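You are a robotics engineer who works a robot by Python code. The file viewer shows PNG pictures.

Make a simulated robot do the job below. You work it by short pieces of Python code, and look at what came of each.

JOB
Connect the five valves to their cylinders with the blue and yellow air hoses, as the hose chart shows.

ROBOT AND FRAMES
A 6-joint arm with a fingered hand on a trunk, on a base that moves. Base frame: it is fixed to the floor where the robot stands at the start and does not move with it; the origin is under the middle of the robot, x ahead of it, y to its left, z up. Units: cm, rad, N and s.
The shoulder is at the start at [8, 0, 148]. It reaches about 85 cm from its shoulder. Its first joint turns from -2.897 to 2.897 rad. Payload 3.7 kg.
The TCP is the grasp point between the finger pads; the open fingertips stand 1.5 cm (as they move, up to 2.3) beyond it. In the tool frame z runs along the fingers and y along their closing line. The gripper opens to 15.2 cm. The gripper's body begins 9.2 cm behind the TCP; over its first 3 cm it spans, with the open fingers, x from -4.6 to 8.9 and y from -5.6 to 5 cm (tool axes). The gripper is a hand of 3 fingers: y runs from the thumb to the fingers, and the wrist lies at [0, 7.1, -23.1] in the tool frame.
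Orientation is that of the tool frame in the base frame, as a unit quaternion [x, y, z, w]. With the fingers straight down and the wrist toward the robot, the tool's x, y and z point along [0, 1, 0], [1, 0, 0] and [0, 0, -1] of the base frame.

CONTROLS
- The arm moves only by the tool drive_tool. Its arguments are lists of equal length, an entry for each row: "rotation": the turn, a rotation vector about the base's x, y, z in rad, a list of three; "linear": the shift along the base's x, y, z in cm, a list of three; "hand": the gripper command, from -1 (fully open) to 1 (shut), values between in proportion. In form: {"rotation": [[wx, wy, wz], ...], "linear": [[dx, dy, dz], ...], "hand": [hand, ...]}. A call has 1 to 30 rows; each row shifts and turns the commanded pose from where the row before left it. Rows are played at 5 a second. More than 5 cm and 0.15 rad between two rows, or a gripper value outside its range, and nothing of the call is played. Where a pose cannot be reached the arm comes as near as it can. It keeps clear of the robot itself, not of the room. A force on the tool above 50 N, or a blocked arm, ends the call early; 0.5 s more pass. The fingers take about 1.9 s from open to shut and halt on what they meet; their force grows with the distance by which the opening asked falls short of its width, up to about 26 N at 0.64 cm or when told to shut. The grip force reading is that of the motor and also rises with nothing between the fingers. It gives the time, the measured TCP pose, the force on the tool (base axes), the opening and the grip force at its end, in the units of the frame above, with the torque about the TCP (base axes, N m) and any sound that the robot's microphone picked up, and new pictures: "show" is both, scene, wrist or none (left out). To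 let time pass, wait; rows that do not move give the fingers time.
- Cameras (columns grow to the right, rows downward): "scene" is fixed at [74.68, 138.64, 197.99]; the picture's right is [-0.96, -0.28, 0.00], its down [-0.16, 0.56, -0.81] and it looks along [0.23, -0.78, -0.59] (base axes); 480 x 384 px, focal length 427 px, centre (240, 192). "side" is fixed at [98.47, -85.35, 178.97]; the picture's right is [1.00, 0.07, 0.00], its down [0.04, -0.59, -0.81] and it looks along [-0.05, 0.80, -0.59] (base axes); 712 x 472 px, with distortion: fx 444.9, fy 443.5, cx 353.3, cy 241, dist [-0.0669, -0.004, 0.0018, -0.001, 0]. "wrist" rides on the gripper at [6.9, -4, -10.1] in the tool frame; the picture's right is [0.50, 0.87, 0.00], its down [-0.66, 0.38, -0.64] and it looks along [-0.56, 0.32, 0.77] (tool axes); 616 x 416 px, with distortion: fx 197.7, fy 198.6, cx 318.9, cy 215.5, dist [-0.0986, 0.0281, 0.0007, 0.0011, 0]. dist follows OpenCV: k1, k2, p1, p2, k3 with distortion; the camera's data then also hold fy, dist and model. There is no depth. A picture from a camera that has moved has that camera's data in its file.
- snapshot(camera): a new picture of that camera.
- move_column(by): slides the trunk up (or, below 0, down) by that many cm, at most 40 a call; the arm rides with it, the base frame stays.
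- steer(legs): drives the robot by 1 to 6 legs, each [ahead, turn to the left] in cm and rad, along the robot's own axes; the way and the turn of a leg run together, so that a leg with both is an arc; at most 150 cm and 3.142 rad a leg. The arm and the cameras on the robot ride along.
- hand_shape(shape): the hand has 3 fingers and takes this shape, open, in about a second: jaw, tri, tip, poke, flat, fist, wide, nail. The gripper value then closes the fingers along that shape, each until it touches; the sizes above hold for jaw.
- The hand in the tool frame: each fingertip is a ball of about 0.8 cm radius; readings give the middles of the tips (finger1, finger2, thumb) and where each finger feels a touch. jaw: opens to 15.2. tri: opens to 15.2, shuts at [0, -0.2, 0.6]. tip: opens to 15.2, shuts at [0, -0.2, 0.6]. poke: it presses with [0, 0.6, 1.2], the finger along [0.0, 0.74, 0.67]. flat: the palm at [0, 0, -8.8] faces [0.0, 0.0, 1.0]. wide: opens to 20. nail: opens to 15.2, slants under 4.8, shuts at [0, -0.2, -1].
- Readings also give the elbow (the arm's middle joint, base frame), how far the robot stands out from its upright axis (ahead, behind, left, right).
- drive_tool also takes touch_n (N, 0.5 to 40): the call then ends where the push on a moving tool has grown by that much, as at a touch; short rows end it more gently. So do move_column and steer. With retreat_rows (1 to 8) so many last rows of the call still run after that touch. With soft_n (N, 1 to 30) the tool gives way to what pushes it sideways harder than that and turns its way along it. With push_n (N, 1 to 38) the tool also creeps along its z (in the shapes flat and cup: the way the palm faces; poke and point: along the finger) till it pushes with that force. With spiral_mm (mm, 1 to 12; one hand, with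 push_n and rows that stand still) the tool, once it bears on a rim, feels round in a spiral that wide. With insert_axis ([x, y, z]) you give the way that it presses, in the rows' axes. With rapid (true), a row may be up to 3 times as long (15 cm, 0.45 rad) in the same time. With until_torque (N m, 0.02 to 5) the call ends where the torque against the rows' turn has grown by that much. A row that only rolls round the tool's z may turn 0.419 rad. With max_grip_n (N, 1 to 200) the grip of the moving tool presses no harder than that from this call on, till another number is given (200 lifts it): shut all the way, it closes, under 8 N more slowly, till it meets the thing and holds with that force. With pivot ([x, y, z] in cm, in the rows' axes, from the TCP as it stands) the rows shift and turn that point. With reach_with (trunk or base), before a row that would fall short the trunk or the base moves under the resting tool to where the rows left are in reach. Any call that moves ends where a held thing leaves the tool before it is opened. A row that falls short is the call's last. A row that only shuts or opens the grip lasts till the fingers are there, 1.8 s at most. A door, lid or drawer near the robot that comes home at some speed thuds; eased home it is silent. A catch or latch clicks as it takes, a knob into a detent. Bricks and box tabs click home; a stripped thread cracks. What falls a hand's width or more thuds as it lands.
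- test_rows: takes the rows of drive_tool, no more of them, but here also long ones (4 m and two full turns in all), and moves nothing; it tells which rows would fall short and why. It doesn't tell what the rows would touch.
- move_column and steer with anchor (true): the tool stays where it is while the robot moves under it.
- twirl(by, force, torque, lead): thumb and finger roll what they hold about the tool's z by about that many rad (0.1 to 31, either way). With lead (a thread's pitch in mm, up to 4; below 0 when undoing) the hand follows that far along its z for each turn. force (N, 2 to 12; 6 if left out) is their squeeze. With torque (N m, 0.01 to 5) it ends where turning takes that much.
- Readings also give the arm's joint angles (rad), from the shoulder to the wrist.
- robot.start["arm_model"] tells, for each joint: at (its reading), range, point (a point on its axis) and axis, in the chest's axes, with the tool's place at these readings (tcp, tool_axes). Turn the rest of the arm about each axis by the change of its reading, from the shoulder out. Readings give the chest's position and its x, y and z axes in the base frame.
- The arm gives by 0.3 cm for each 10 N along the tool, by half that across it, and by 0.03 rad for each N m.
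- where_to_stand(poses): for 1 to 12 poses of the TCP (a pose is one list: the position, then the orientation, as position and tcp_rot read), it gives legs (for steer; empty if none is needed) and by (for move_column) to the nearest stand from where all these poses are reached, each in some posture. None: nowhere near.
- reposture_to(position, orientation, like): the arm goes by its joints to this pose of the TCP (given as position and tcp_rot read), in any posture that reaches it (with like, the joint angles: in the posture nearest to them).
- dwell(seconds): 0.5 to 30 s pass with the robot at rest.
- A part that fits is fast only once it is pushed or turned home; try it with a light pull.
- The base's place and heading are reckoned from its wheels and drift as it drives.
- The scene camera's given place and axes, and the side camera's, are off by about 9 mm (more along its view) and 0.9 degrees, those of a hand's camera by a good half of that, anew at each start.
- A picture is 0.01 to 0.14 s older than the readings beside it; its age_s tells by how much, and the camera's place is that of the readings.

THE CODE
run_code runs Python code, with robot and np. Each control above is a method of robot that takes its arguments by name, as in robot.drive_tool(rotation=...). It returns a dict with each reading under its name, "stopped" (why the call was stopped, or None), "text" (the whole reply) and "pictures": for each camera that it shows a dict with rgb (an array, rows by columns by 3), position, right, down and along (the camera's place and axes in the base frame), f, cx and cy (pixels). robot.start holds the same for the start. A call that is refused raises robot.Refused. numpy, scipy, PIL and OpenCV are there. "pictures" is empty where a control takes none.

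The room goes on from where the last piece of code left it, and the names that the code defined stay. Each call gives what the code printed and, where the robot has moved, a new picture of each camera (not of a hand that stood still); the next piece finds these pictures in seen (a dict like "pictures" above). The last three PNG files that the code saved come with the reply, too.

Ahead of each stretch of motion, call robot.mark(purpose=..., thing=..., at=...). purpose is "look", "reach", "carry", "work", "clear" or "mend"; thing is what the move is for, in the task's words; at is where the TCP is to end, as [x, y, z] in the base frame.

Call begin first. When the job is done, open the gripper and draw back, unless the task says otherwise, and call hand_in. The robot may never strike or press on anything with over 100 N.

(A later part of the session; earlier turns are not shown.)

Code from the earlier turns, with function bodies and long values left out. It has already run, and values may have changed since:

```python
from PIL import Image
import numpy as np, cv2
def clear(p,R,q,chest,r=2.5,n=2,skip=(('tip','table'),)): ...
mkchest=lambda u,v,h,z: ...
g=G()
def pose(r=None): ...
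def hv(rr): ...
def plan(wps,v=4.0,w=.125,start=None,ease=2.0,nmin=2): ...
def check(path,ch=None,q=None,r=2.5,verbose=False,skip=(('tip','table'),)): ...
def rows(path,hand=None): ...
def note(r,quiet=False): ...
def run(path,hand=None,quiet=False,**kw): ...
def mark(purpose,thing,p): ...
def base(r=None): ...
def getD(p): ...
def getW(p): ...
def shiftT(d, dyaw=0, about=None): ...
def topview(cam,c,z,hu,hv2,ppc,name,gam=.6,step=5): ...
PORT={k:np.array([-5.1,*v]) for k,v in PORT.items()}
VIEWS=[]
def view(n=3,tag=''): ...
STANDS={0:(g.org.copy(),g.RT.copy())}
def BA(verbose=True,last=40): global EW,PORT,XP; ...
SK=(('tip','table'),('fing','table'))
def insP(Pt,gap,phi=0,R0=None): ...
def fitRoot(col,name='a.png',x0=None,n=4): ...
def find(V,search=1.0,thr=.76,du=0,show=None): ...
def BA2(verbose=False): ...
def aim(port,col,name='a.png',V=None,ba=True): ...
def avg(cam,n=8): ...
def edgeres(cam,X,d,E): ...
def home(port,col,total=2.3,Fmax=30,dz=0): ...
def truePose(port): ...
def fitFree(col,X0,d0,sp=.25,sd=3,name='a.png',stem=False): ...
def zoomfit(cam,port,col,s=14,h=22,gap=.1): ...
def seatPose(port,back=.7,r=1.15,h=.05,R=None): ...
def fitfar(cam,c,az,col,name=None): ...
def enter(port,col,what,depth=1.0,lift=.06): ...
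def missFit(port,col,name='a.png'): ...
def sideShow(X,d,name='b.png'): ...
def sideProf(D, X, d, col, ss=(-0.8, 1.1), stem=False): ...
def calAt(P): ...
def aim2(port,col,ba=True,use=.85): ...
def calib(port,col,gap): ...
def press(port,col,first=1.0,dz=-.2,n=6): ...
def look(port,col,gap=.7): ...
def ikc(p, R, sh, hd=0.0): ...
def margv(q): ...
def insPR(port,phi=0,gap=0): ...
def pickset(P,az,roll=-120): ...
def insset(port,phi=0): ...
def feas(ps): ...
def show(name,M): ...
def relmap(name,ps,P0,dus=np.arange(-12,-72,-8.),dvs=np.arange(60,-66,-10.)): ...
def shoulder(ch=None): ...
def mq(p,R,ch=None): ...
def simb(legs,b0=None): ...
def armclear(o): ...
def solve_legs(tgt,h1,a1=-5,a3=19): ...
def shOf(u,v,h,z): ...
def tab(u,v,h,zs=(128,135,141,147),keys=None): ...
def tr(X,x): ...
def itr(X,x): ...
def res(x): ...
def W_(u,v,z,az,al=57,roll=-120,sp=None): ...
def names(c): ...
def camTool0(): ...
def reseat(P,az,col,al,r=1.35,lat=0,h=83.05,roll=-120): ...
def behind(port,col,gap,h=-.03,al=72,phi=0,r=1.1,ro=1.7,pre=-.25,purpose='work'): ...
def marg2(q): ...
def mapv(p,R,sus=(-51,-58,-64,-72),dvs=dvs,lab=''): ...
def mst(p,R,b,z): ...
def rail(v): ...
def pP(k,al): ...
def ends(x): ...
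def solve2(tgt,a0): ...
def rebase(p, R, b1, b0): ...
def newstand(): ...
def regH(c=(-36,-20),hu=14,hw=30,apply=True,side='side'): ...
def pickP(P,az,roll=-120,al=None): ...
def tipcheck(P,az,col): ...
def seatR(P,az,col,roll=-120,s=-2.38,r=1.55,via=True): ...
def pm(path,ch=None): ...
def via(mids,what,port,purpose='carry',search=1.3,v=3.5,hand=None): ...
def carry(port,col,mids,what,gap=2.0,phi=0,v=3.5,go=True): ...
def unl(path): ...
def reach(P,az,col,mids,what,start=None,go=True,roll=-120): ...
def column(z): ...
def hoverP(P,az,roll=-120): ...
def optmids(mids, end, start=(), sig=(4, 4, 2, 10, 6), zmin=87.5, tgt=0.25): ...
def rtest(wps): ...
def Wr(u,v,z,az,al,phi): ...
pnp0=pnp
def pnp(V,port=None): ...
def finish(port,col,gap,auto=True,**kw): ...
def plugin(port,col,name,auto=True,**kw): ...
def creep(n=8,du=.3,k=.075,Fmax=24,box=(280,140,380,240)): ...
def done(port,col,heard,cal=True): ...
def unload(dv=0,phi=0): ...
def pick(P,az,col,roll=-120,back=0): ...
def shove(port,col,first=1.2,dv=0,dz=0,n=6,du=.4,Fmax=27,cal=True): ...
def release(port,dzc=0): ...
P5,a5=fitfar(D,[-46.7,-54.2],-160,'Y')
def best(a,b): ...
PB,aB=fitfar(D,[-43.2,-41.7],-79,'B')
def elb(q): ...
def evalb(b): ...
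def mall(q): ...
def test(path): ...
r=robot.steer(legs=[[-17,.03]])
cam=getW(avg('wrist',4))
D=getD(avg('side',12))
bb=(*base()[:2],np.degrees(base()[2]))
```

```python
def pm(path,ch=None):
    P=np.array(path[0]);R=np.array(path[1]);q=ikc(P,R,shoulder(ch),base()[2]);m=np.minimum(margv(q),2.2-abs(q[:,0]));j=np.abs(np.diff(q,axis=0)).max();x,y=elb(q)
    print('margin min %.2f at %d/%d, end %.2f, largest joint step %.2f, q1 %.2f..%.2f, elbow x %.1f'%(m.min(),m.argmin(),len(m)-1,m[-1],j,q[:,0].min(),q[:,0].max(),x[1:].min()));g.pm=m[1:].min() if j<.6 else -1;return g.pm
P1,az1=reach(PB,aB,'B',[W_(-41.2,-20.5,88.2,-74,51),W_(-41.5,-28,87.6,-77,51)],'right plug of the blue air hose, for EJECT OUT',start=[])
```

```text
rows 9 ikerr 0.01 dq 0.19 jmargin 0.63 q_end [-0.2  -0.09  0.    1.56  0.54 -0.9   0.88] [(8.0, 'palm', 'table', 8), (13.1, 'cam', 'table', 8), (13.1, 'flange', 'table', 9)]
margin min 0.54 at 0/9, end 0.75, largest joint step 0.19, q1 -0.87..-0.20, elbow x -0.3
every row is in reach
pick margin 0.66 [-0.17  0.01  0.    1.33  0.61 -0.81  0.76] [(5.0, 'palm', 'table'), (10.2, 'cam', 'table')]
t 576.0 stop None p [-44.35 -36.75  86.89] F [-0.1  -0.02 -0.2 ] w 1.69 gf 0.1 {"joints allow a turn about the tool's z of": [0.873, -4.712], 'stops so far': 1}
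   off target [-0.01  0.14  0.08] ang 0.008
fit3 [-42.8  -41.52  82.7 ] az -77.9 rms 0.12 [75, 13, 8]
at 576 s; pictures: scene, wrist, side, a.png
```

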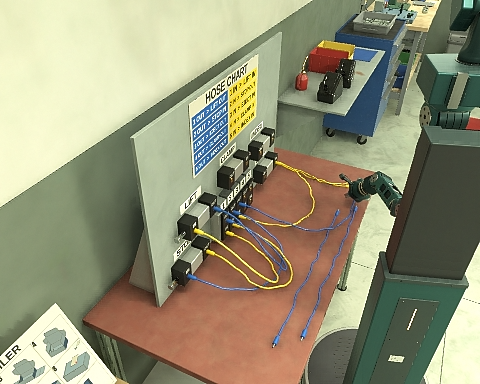

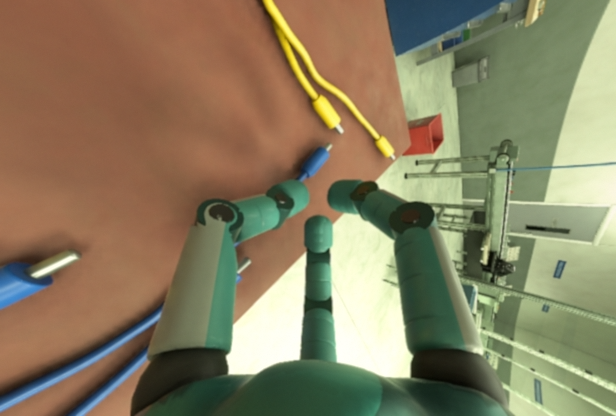

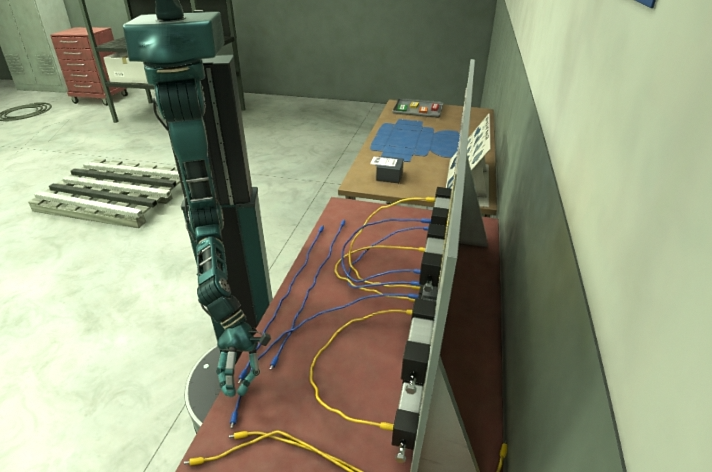

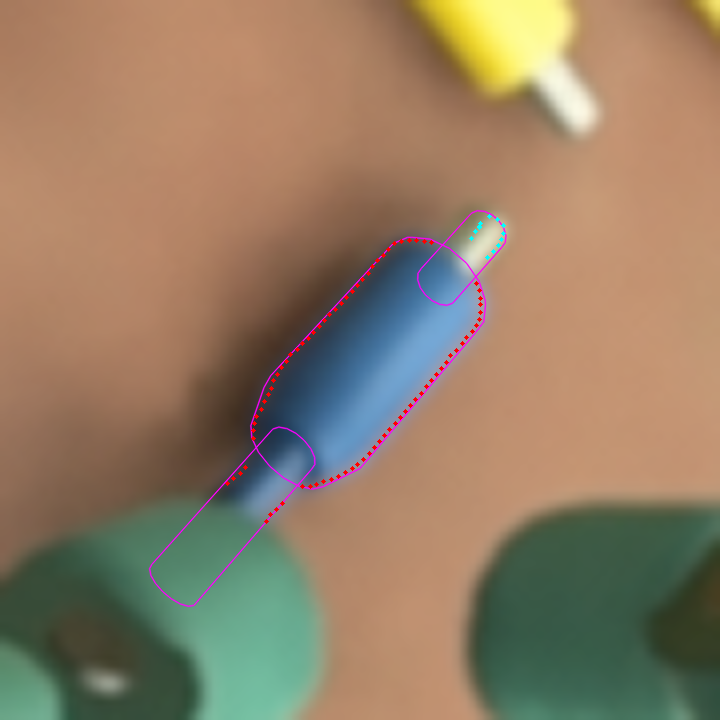

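```python
okp=pick(P1,az1,'B')
if okp and g.rms<.5:
    path=plan([W_(-42,-39.5,92,-74,52),W_(-30,-35,104,-42,53)],v=3.5);check(path,r=1.2,skip=SK)
    if test(path) and g.ok:
        mark('carry','blue air hose to EJECT OUT',insP(PORT['EJECT OUT'],2)[0]);run(path);column(134.5)
        via([W_(-19,-27.5,92.5,-6,54)],'blue air hose to EJECT OUT','EJECT OUT');fitRoot('B')
```

```text
rows 6 ikerr 0.00 dq 0.06 jmargin 1.03 q_end [-0.19  0.02  0.    1.33  0.6  -0.81  0.78] [(5.1, 'palm', 'table', 6), (10.3, 'cam', 'table', 6), (10.3, 'flange', 'table', 6)]
   r [1.6  1.62 1.5 ] z [0.59 0.58 0.63] touch [None, None, [-0.56, -1.57, 1.54]]
fit3 [-42.65 -41.42  82.7 ] az -78.6 rms 0.27 [57, 18, 20]
pinch s -2.35 lat -0.14 h [82.78 82.83]
t 580.0 stop None p [-43.05 -39.06  83.82] F [0.76 1.28 5.1 ] w 0.0 gf 5.0 {'mean force': [-0.02, 1.76, 4.84], 'touch': [[0.42, 0.22, 1.42], None, None], "joints allow a turn about the tool's z of": [0.698, -4.712], 'stops so far': 1}
[[0.66, 0.35, 0.67], [-0.88, 0.53, 0.72], [0.03, -1.03, 0.73]] [83.98 82.98 82.98]
t 581.0 stop None p [-43.13 -39.07  84.6 ] F [-0.23 -0.86 -1.  ] w 0.0 gf 5.1 {"joints allow a turn about the tool's z of": [0.873, -4.712], 'stops so far': 1}
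[[0.46, 0.31, 0.61], [-0.88, 0.53, 0.72], [0.03, -1.03, 0.73]]
root: ahead 0.89 lat -0.10 up -0.07 yaw -1.1 pitch 1.5 rms 0.20 [49, 16, 0] tip [1.87 1.28 4.9 ]
(array([0.61, 0.49, 2.74]), array([0.48, 0.3 , 0.82])) 0.19793818971484922
rows 10 ikerr 0.00 dq 0.11 jmargin 0.37 q_end [-0.29  0.21  0.    1.84  0.69 -1.64  0.75] [(5.8, 'palm', 'table', 0), (10.9, 'cam', 'table', 0), (11.0, 'flange', 'table', 0)]
margin min 0.36 at 10/10, end 0.36, largest joint step 0.11, q1 -0.29..-0.18, elbow x 11.2
every row is in reach
t 583.4 stop None p [-30.   -34.98 104.04] F [0.27 0.16 0.5 ] w 0.0 gf 4.5 {"joints allow a turn about the tool's z of": [1.92, -3.84], 'stops so far': 1}
   off target [-0.    0.02  0.04] ang 0.009
chest [-69.6   7.3 134.6] [-29.87 -35.06  94.14] None
rows 8 ikerr 0.01 dq 0.09 jmargin 0.23 q_end [-0.44  0.45  0.    1.39  0.8  -1.78  0.26] [(11.7, 'tip', 'EJECT', 8), (12.5, 'fing', 'EJECT', 8), (13.2, 'palm', 'table', 7)]
margin min 0.22 at 8/8, end 0.22, largest joint step 0.09, q1 -0.44..-0.30, elbow x 18.0
every row is in reach
t 587.1 stop None p [-18.98 -27.4   92.41] F [-0.1  -0.53 -0.2 ] w 0.0 gf 5.0 {"joints allow a turn about the tool's z of": [2.443, -3.316], 'stops so far': 1}
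   off target [ 0.02  0.1  -0.09] ang 0.006
['EJECT OUT'] [0.1] [0.01 0.18 0.08]
root: ahead 0.91 lat -0.10 up -0.13 yaw -1.2 pitch 3.9 rms 0.19 [51, 17, 0] tip [1.96 1.34 4.85]
at 587 s; pictures: scene, wrist, side, b.png, a.png
```

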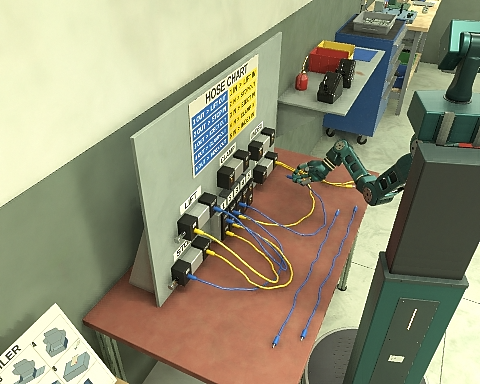

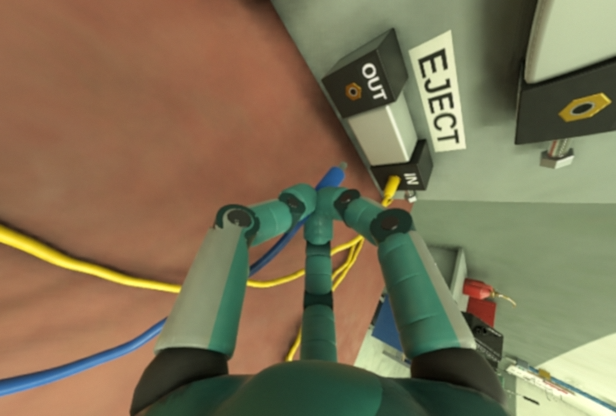

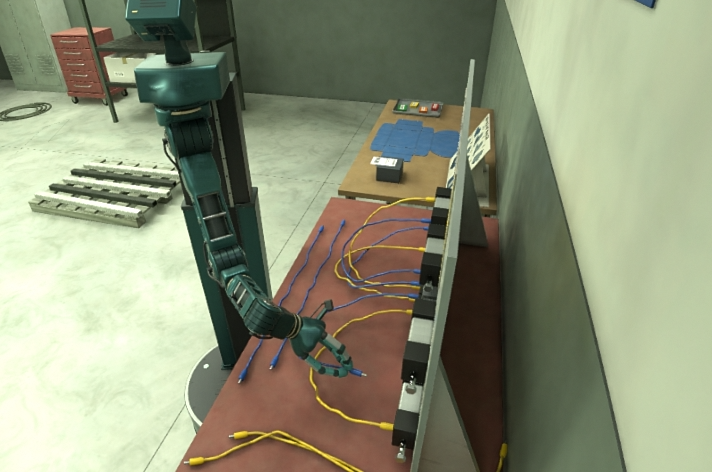

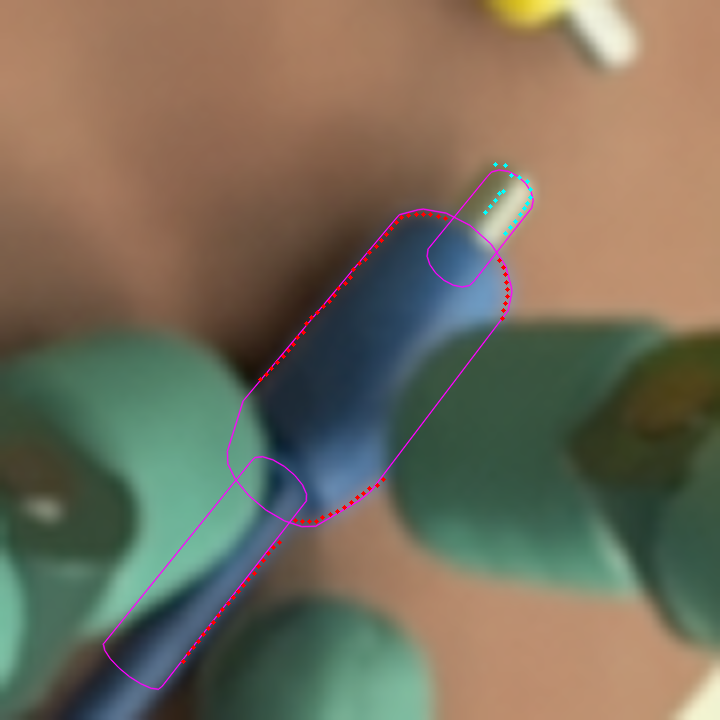

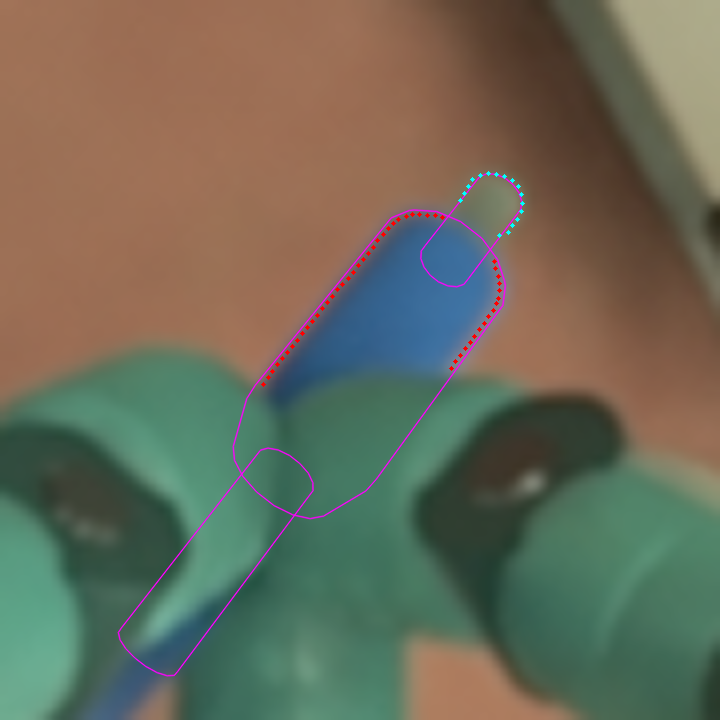

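```python
V=VIEWS[-1];print(find(V,1.6,.68),pnp0(V));BA(False);print(base())
def aim2(port,col,ba=True,use=.85):
    view(4,port);V=VIEWS[-1];find(V,.8,.76)
    if ba and V['obs']:
        if len(V['obs'])>=3: BA2()
        elif port in V['obs']: BA(False)
    e,dd=aim(port,col,V=V);tip=PORT[port]-e;Xw=tip-2.62*dd;D=getD(avg('side',14));c0=calAt(PORT[port])
    ob,n,sb=sideProf(D,Xw,dd,col,(.0,1.1));os_,_,ss=sideProf(D,Xw,dd,col,(1.8,2.3),True);sideShow(Xw,dd)
    good=sb>45 and abs(ob-c0)<.7;o=(ob-c0)*1.15
    if good and ss>35 and abs(os_-ob)<.25:o=.6*o+.4*(os_-c0)
    print('side: body %.2f (%d) stem %.2f (%d) cal %.2f -> %.2f'%(ob,sb,os_,ss,c0,o),good)
    if not good: o=-.18
    ry=tip-g.cam['position'];ry/=np.linalg.norm(ry);sh=ry*use*o/(ry@n);e=e-sh;dd=dd+.6*np.r_[0,sh[1:]]/4.3;dd/=np.linalg.norm(dd)
    g.e,g.dd,g.sidegood=e,dd,good;print('=> e',e,'dir',dd);return e,dd
carry('EJECT OUT','B',[],'blue air hose to EJECT OUT')
```

```text
['EJECT OUT'] (array([ 0.  ,  0.  , -0.  ,  0.01,  0.18,  0.08]), array([0.13]))
[-69.78   7.16  -1.24]
rows 6 ikerr 0.01 dq 0.14 jmargin 0.23 q_end [-0.54  0.68  0.    0.91  0.77 -1.63  0.07] [(5.1, 'tip', 'EJECT', 6), (5.8, 'fing', 'EJECT', 6), (8.3, 'fing', 'INDEX', 5)]
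margin min 0.22 at 0/6, end 0.37, largest joint step 0.14, q1 -0.54..-0.44, elbow x 24.8
every row is in reach
t 588.7 stop None p [-12.53 -26.28  90.53] F [-0.22  1.08 -0.4 ] w 0.0 gf 5.0 {"joints allow a turn about the tool's z of": [2.618, -3.142], 'stops so far': 1}
   off target [-0.1  -0.04  0.1 ] ang 0.003
[[0.46, 0.31, 0.61], [-0.88, 0.53, 0.72], [0.03, -1.03, 0.73]]
root: ahead 0.92 lat -0.05 up -0.00 yaw -1.1 pitch 1.2 rms 0.15 [51, 16, 0] tip [1.95 1.27 4.9 ]
['EJECT OUT'] [0.] shift [ 0.05  0.02 -0.  ] tip [ -7.23 -26.38  89.46] dir [ 1.    0.   -0.05] to hole [ 2.13  0.06 -0.05]
side: body -0.43 (127) stem -0.40 (162) cal -0.13 -> -0.31 True
=> e [1.87 0.22 0.19] dir [ 1.   -0.02 -0.08]
at 589 s; pictures: scene, wrist, side, a.png, b.png
```

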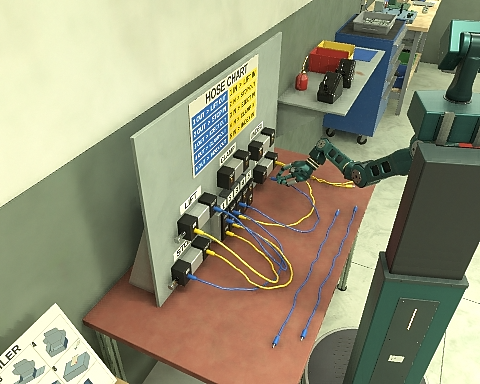

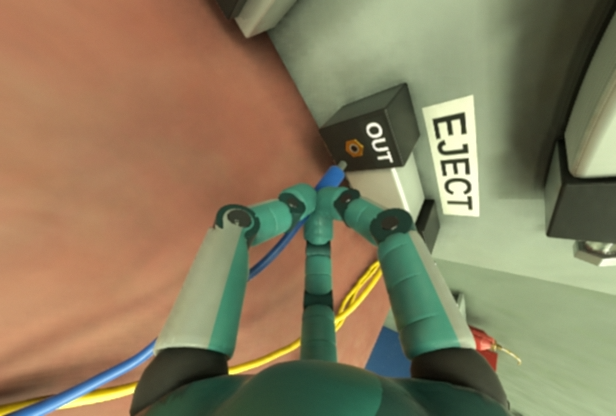

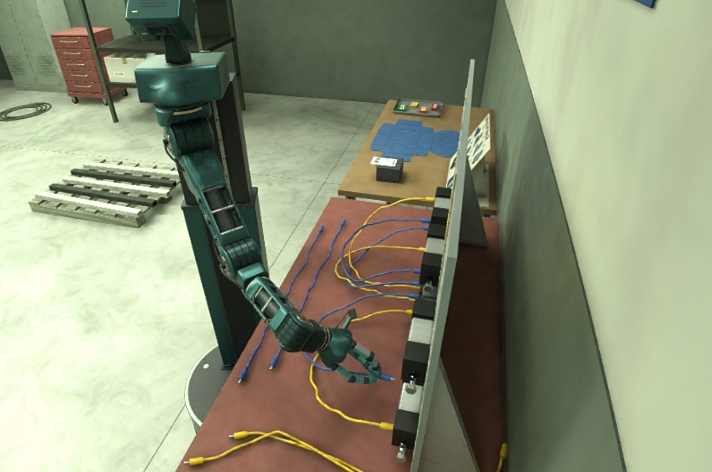

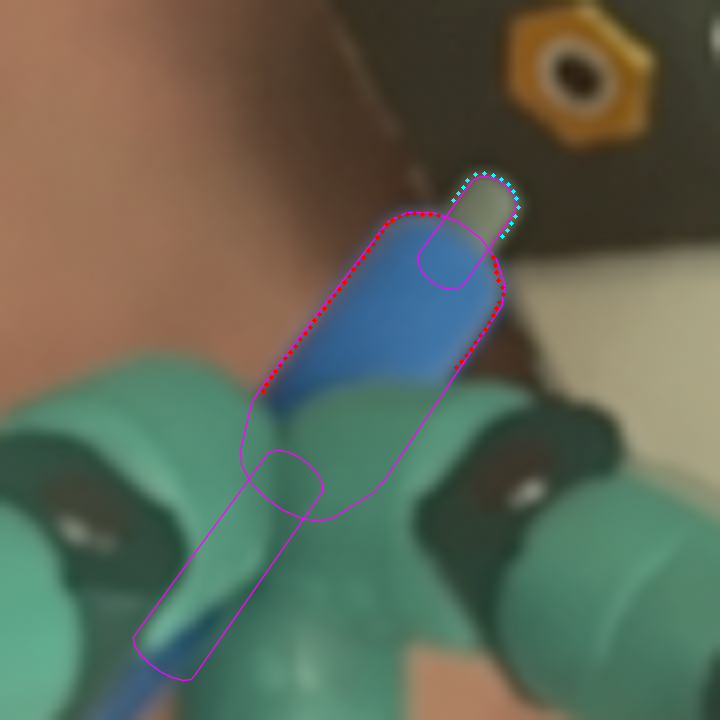

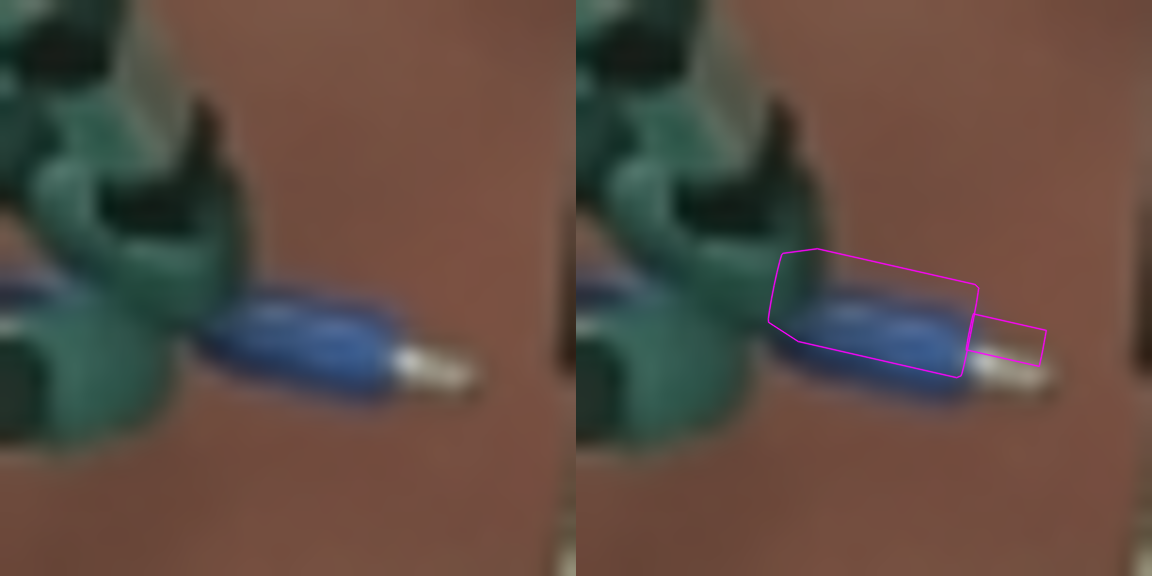

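```python
g.dd=np.array([1,-.005,-.05]);plugin('EJECT OUT','B','blue air hose',al=71)
```

```text
entered F [-3.6 -0.1 -0.3] None [[0.46, 0.31, 0.61], [-0.88, 0.53, 0.72], [0.03, -1.03, 0.73]]
front gap 0.62 [-0.08  0.04] [-0.   0.4] 0
step [-0.24 -0.03 -0.41] turn [ 0.   -0.28 -0.03] (0.4, array([-0.52,  0.66,  0.  ,  0.7 ,  1.01, -1.36, -0.3 ]))
[(1.7, 'tip', 'EJECT'), (3.1, 'fing', 'EJECT'), (7.0, 'tip', 'panel')]
[-4.84  0.2   0.77] [-0.   0.  -0.2] 5.6 [[0.34, 0.19, 0.29], [-0.9, 0.47, 0.48], [0.0, -0.97, 0.5]]
free fit [ 0.01 -0.05  0.06] [-0.7  0.1]
tips rel. rear [[-1.0, 0.11, 1.0], [-1.13, -0.75, 0.06], [-1.09, 0.95, 0.11]] dir [ 1.   -0.01  0.  ] rear-port [-3.61 -0.03  0.05] side -0.18 (128) cal -0.13
[ -9.47 -26.46  89.84] [-17.2   1.1   1.6] 4.7 [[0.15, 0.12, 0.14], [-1.05, 0.66, 0.46], [0.01, -0.98, 0.59]] [True, False, True] None None
[ -9.48 -26.41  90.02] [-15.8   1.3   0.6] 5.3 [[0.25, 0.12, 0.14], [-1.05, 0.66, 0.46], [0.01, -0.98, 0.59]] [True, False, True] None None
[ -9.27 -26.22  90.13] [-15.5   1.    0.7] 4.7 [[0.1, 0.05, 0.16], [-1.05, 0.66, 0.46], [0.01, -0.98, 0.59]] [True, False, True] None None
[ -8.82 -26.08  90.17] [-13.    0.7   0.1] 5.0 [[0.1, 0.05, 0.16], [-1.05, 0.66, 0.46], [0.01, -0.98, 0.59]] [True, True, True] snap None
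front gap -0.06 [-0.03  0.03] [-1.4  1.2] 1
side offset in hole -0.15 (125), predicted -0.13
LATCHED EJECT OUT 12 ['1IN', '1OUT', '2IN', '2OUT', '3IN', '3OUT', 'EJECT IN', 'EJECT OUT', 'LIFT IN', 'LIFT OUT', 'STOP IN', 'STOP OUT']
at 598 s; pictures: scene, wrist, side, a.png, c.png, b.png
```

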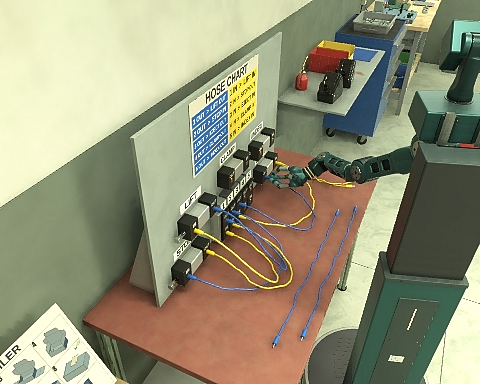

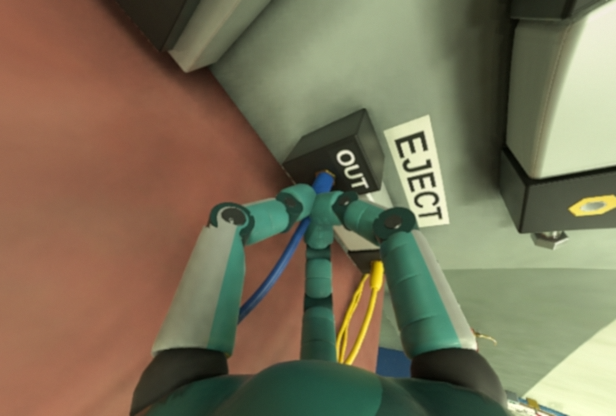

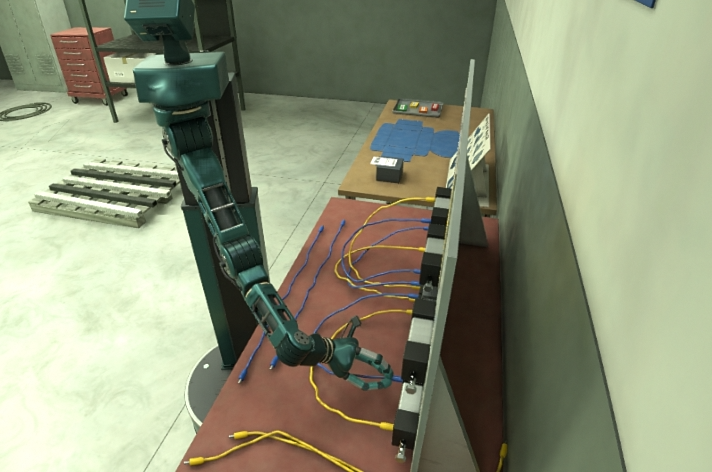

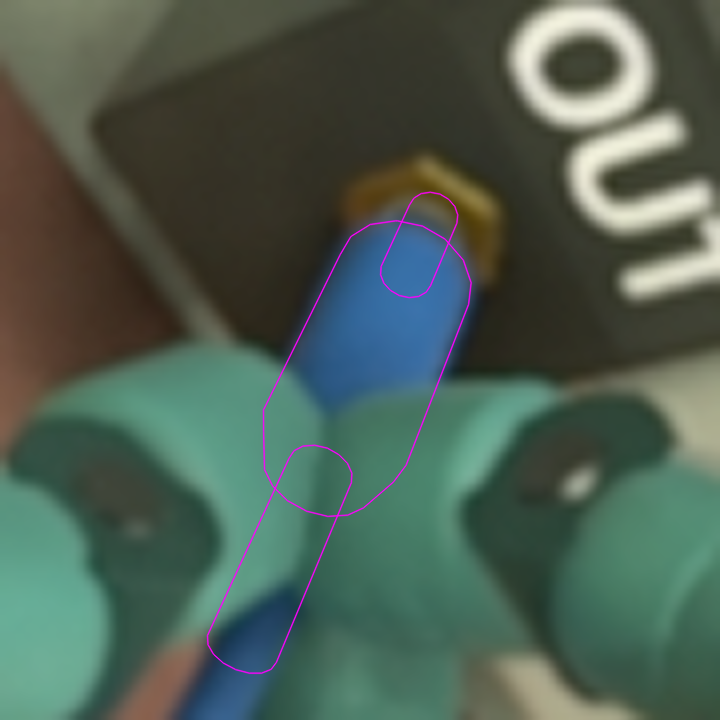

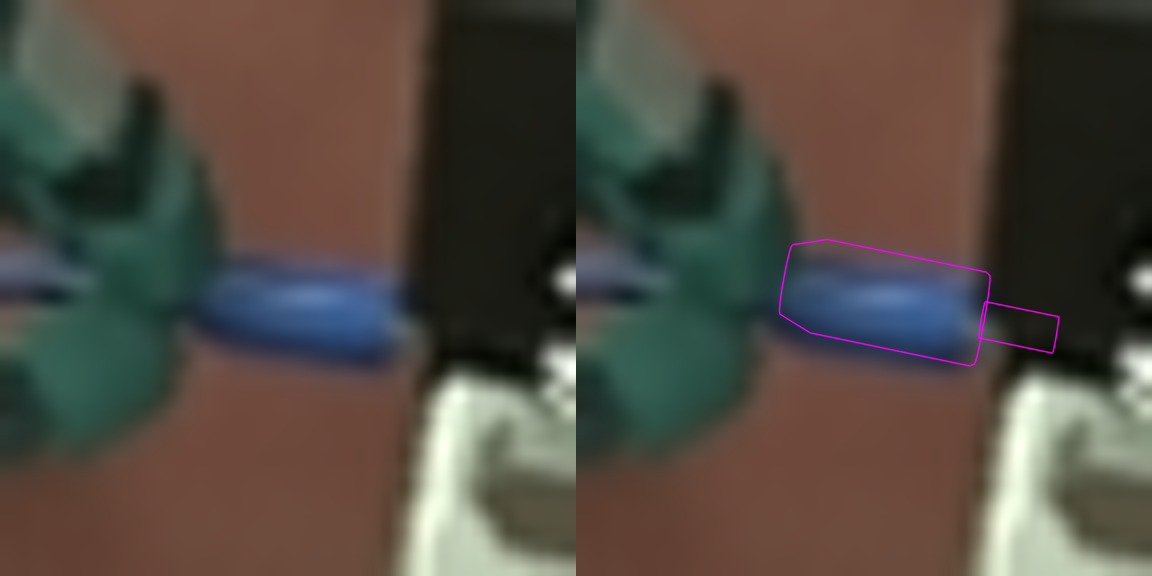

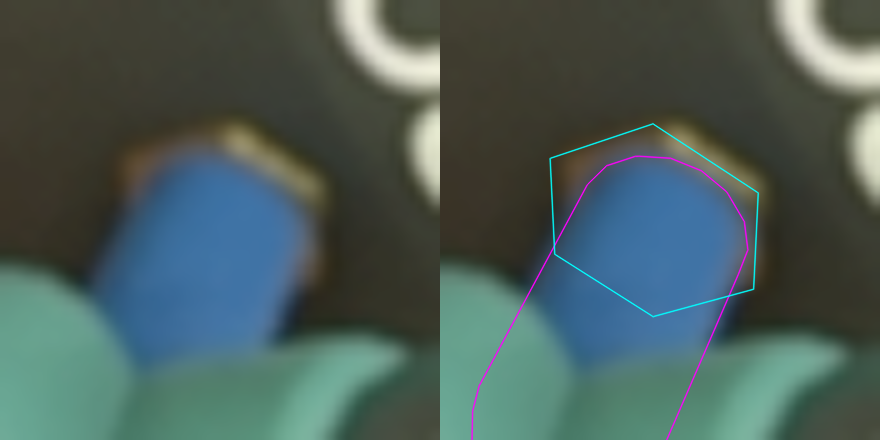

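```python
bb=(*base()[:2],np.degrees(base()[2]));D=getD(avg('side',12));P5,a5=fitfar(D,P5,a5,'Y')
def ms(w,z): 
    q=ikc(np.array(w[0],float),w[1],shOf(*bb,z),np.radians(bb[2]));return '%.2f'%mall(q),q.round(2)
for al in (48,54):
    g.al=al
    for z in (116,120,124,128,134): 
        m,q=ms(pickP(P5,a5),z);print(al,z,m,q,ms(hoverP(P5,a5),z)[0],clear(*pickP(P5,a5),q,mkchest(*bb,z),r=1.6,n=2,skip=SK))
for w in [(-58,-58,117,-135,54),(-64,-62,128,-115,65),(-66,-62,134,-105,72),(-48,-48,133,-65,72),(-36,-28,122,-25,66),(-24,-13,104,-4,58)]: print(w,ms(W_(*w),147.5),ms(W_(*w),140)[0])
for z in (134,138,141,144,147): print(z,ms(pP('5IN',53),z)[0],ms(pP('5IN',71),z)[0],ms(pP('INDEX IN',53),z)[0],ms(pP('INDEX IN',71),z)[0],ms(pickP([-30,-55],-50),z)[0])
```

```text
far fit [-46.45 -54.23] az -155
48 116 0.31 [-0.36  0.84  0.    1.1  -0.51 -1.42  2.56] 0.30 [(5.5, 'palm', 'table'), (8.0, 'upper', 'table')]
48 120 0.27 [-0.36  0.81  0.    1.01 -0.52 -1.32  2.62] 0.26 [(5.5, 'palm', 'table'), (10.5, 'cam', 'table')]
48 124 0.21 [-0.36  0.8   0.    0.87 -0.55 -1.19  2.7 ] 0.21 [(5.5, 'palm', 'table'), (10.5, 'cam', 'table')]
48 128 0.13 [-0.36  0.83  0.    0.66 -0.6  -1.04  2.81] 0.15 [(5.5, 'palm', 'table'), (10.5, 'cam', 'table')]
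48 134 -0.17 [-0.36  0.93  0.    0.13 -0.76 -0.78  3.07] -0.11 [(5.5, 'palm', 'table'), (10.5, 'cam', 'table')]
54 116 0.29 [-0.39  0.84  0.    1.03 -0.62 -1.39  2.58] 0.29 [(4.5, 'palm', 'table'), (8.0, 'upper', 'table')]
54 120 0.24 [-0.39  0.83  0.    0.91 -0.64 -1.28  2.66] 0.23 [(4.5, 'palm', 'table'), (9.5, 'flange', 'table')]
54 124 0.16 [-0.39  0.84  0.    0.74 -0.68 -1.15  2.77] 0.17 [(4.5, 'palm', 'table'), (9.5, 'flange', 'table')]
54 128 0.02 [-0.39  0.93  0.    0.37 -0.78 -0.95  2.97] 0.06 [(4.5, 'palm', 'table'), (9.5, 'flange', 'table')]
54 134 -0.26 [-0.39  0.91  0.    0.04 -0.88 -0.84  3.12] -0.21 [(4.5, 'palm', 'table'), (9.5, 'flange', 'table')]
(-58, -58, 117, -135, 54) ('0.56', array([-0.05,  0.58,  0.  ,  1.62, -0.18, -1.44,  1.88])) 0.36
(-64, -62, 128, -115, 65) ('0.41', array([ 0.19,  0.64,  0.  ,  1.85,  0.16, -1.59,  1.35])) 0.22
(-66, -62, 134, -105, 72) ('0.32', array([ 0.31,  0.68,  0.  ,  1.95,  0.37, -1.68,  1.16])) 0.15
(-48, -48, 133, -65, 72) ('0.05', array([ 0.17,  0.53,  0.  ,  2.29,  0.87, -1.95,  1.08])) -0.10
(-36, -28, 122, -25, 66) ('-0.06', array([-0.08,  0.19,  0.  ,  2.37,  1.12, -2.06,  0.79])) -0.18
(-24, -13, 104, -4, 58) ('0.32', array([-0.63,  0.04,  0.  ,  1.87,  0.82, -1.68,  0.39])) 0.13
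134 0.55 0.81 0.16 0.31 0.40
138 0.67 0.63 0.26 0.39 -0.12
141 0.50 0.36 0.25 0.40 -0.25
144 0.17 -0.12 -0.08 0.13 -0.39
147 -0.18 -0.28 -0.16 -0.14 -0.54
at 598 s; pictures: none, as the robot has not moved
```

```python
g.al=48;g.hb=3.6
path=plan(unload()+[W_(-21,-32,99,-32,57),W_(-35,-45,103,-105,50)],w=.135);check(path,r=1.7,skip=SK)
if test(path) and g.ok:
    mark('reach','yellow air hose for valve 5 IN - INDEX IN',pickP(P5,a5)[0]);run(unl(path),hand=hv(1.6),max_grip_n=12);column(123)
    P1,az1=reach(P5,a5,'Y',[],'yellow air hose for valve 5 IN - INDEX IN',start=[])
```

```text
rows 21 ikerr 0.01 dq 0.20 jmargin 0.36 q_end [-0.49  0.49  0.    1.78 -0.08 -1.53  1.84] [(1.6, 'tip', 'EJECT', 0), (3.0, 'fing', 'EJECT', 0), (6.9, 'tip', 'panel', 0)]
margin min 0.26 at 0/21, end 0.47, largest joint step 0.20, q1 -0.54..-0.46, elbow x 21.1
every row is in reach
t 602.4 stop None p [-35.24 -45.01 103.15] F [0.08 0.63 0.2 ] w 1.56 gf 0.1 {"joints allow a turn about the tool's z of": [1.047, -0.698], 'stops so far': 1}
   off target [ 0.56 -0.01  0.15] ang 0.009
chest [-69.8   7.1 122.7] [-35.04 -45.12  91.38] None
rows 9 ikerr 0.00 dq 0.15 jmargin 0.34 q_end [-0.4   0.83  0.    0.97 -0.55 -1.33  2.66] [(6.8, 'upper', 'table', 0), (8.6, 'palm', 'table', 9), (11.0, 'fore', 'table', 0)]
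margin min 0.23 at 9/9, end 0.23, largest joint step 0.15, q1 -0.49..-0.40, elbow x 25.1
every row is in reach
pick margin 0.24 [-0.35  0.79  0.    0.94 -0.54 -1.24  2.66] [(5.5, 'palm', 'table'), (10.5, 'cam', 'table')]
t 606.6 stop None p [-42.07 -52.22  86.99] F [ 0.65  0.34 -0.4 ] w 1.56 gf 0.0 {"joints allow a turn about the tool's z of": [0.175, -0.873], 'stops so far': 1}
   off target [-0.11 -0.06  0.04] ang 0.005
fit3 [-46.09 -54.01  82.7 ] az -155.4 rms 0.16 [76, 16, 0]
at 607 s; pictures: scene, wrist, side, a.png
```

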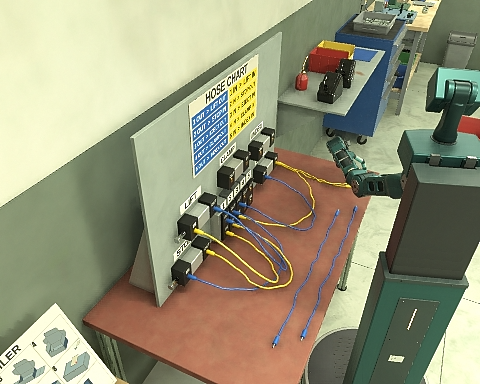

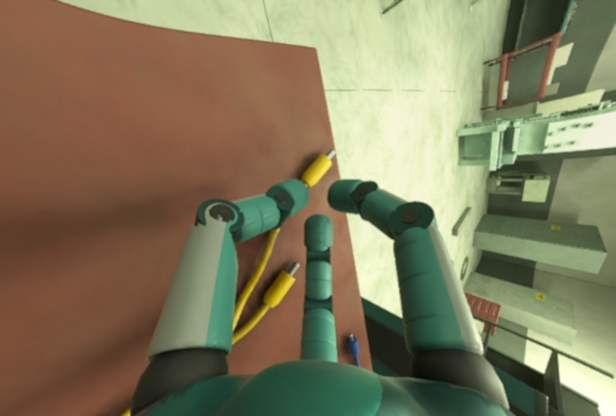

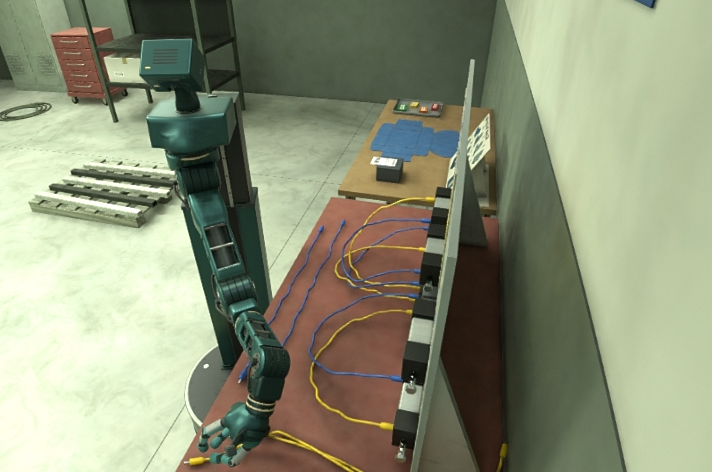

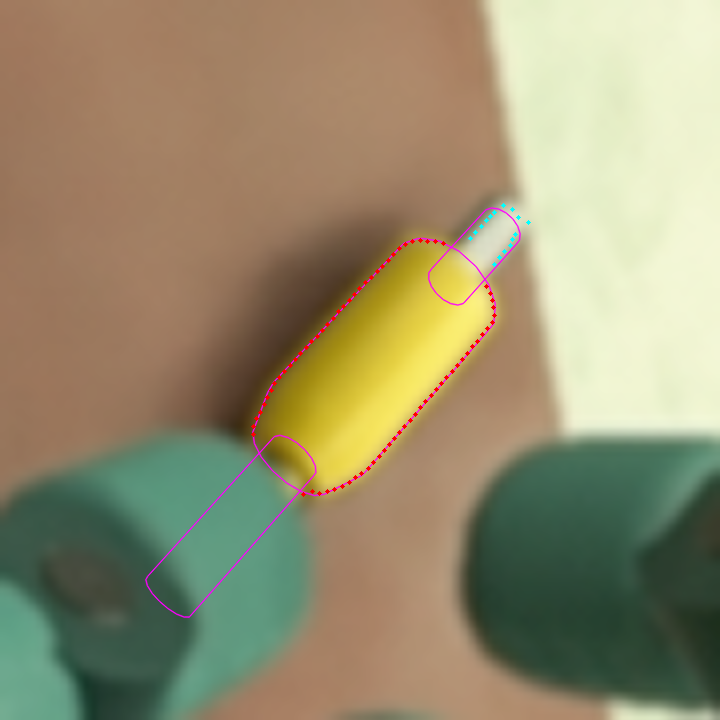

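```python
okp=pick(P1,az1,'Y')
if okp and g.rms<.5:
    path=plan([W_(-48,-54.5,88,-150,49),W_(-63,-58,93,-135,52)],v=2.8);check(path,r=1.2,skip=SK)
    if test(path) and g.ok:
        mark('carry','yellow air hose to valve 5 IN',insP(PORT['5IN'],2)[0]);run(path);print(g.r['fingertips'])
        D=getD(avg('side',12));topview(D,[-20,-40],82.5,42,22,11,'c.png')
```

```text
rows 6 ikerr 0.01 dq 0.02 jmargin 0.33 q_end [-0.36  0.8   0.    0.93 -0.54 -1.25  2.67] [(5.6, 'palm', 'table', 6), (10.6, 'cam', 'table', 6), (11.0, 'flange', 'table', 6)]
   r [1.64 1.68 1.47] z [0.64 0.59 0.59] touch [None, None, [-0.57, -1.68, 1.52]]
fit3 [-45.97 -53.98  82.7 ] az -156.2 rms 0.37 [56, 19, 20]
pinch s -2.29 lat -0.09 h [82.85 82.94]
t 610.5 stop None p [-43.89 -52.9   83.98] F [-0.18  0.37  4.7 ] w 0.0 gf 5.2 {'mean force': [-0.29, 0.58, 5.06], 'touch': [[0.62, 0.39, 1.64], None, None], "joints allow a turn about the tool's z of": [0.175, -0.873], 'stops so far': 1}
[[0.77, 0.41, 0.73], [-0.87, 0.55, 0.79], [-0.06, -0.88, 0.78]] [84.14 83.09 83.09]
t 611.5 stop None p [-43.91 -52.94  84.59] F [-0.    1.02 -0.1 ] w 0.0 gf 5.4 {"joints allow a turn about the tool's z of": [0.175, -0.873], 'stops so far': 1}
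[[0.56, 0.35, 0.74], [-0.87, 0.55, 0.79], [-0.06, -0.88, 0.78]]
root: ahead 0.79 lat -0.01 up -0.28 yaw 0.3 pitch 9.6 rms 0.37 [50, 19, 0] tip [2.12 1.32 4.63]
(array([0.58, 0.44, 2.7 ]), array([0.59, 0.33, 0.74])) 0.3668003172356527
rows 10 ikerr 0.01 dq 0.13 jmargin 0.38 q_end [ 0.07  0.56  0.    1.71 -0.07 -1.52  1.79] [(6.2, 'palm', 'table', 0), (10.6, 'upper', 'table', 5), (11.2, 'cam', 'table', 0)]
margin min 0.24 at 0/10, end 0.48, largest joint step 0.13, q1 -0.36..0.08, elbow x 29.1
every row is in reach
t 613.9 stop None p [-62.96 -58.02  93.  ] F [-0.18  0.37 -0.2 ] w 0.0 gf 5.6 {"joints allow a turn about the tool's z of": [1.047, -0.873], 'stops so far': 1}
   off target [ 0.04 -0.02 -0.  ] ang 0.003
[[0.56, 0.35, 0.74], [-0.87, 0.55, 0.79], [-0.06, -0.88, 0.78]]
at 614 s; pictures: scene, wrist, side, b.png, a.png, c.png
```

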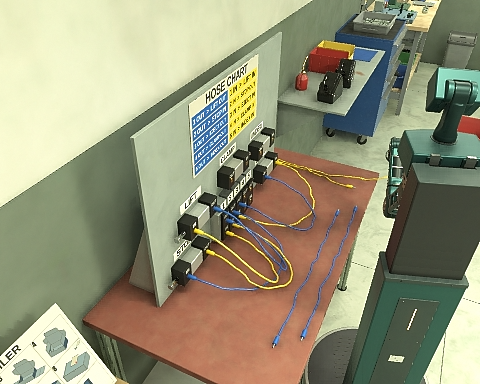

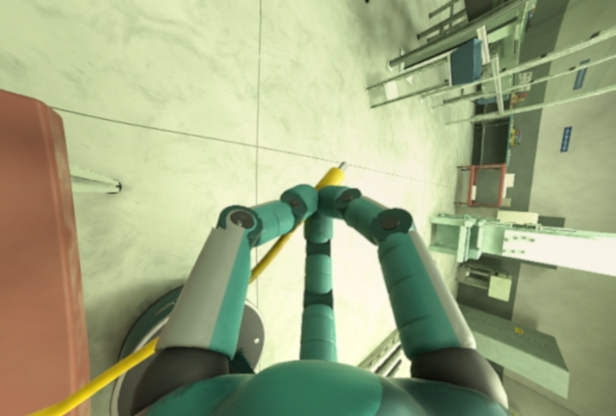

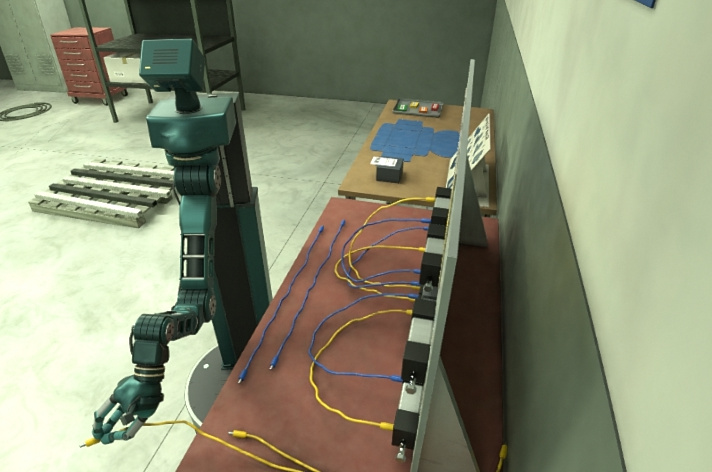

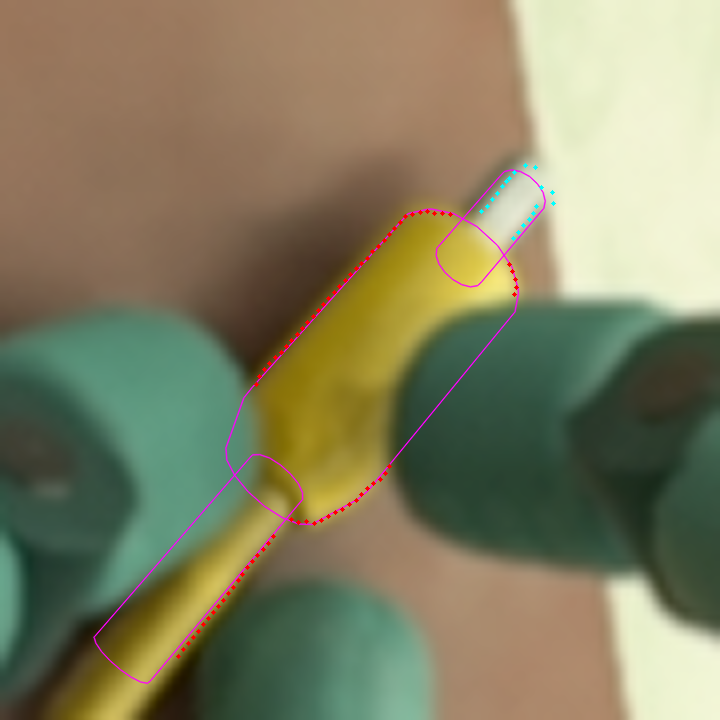

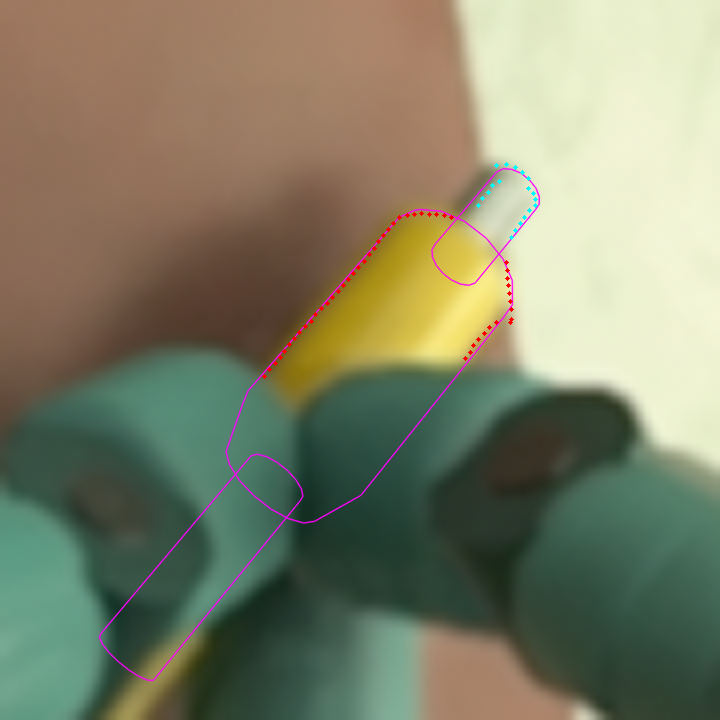

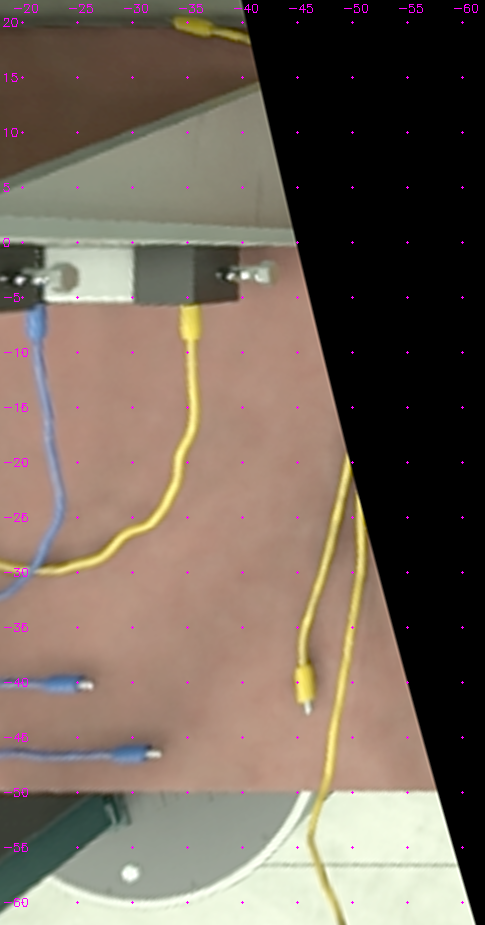

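```python
column(147.2);print(g.r['fingertips'],g.r['force'])
D=getD(avg('side',12));topview(D,[-20,-40],82.5,42,22,11,'a.png')
Sp=avg('scene',12);Image.fromarray(cv2.resize(Sp['rgb'][60:230,240:420],None,fx=5,fy=5,interpolation=cv2.INTER_CUBIC)).save('b.png')
```

```text
chest [-69.7   7.1 147.1] [-62.93 -57.92 117.58] None
[[0.56, 0.35, 0.74], [-0.87, 0.55, 0.79], [-0.06, -0.88, 0.78]] [0.7, -0.4, -0.1]
at 618 s; pictures: scene, wrist, side, a.png, b.png
```

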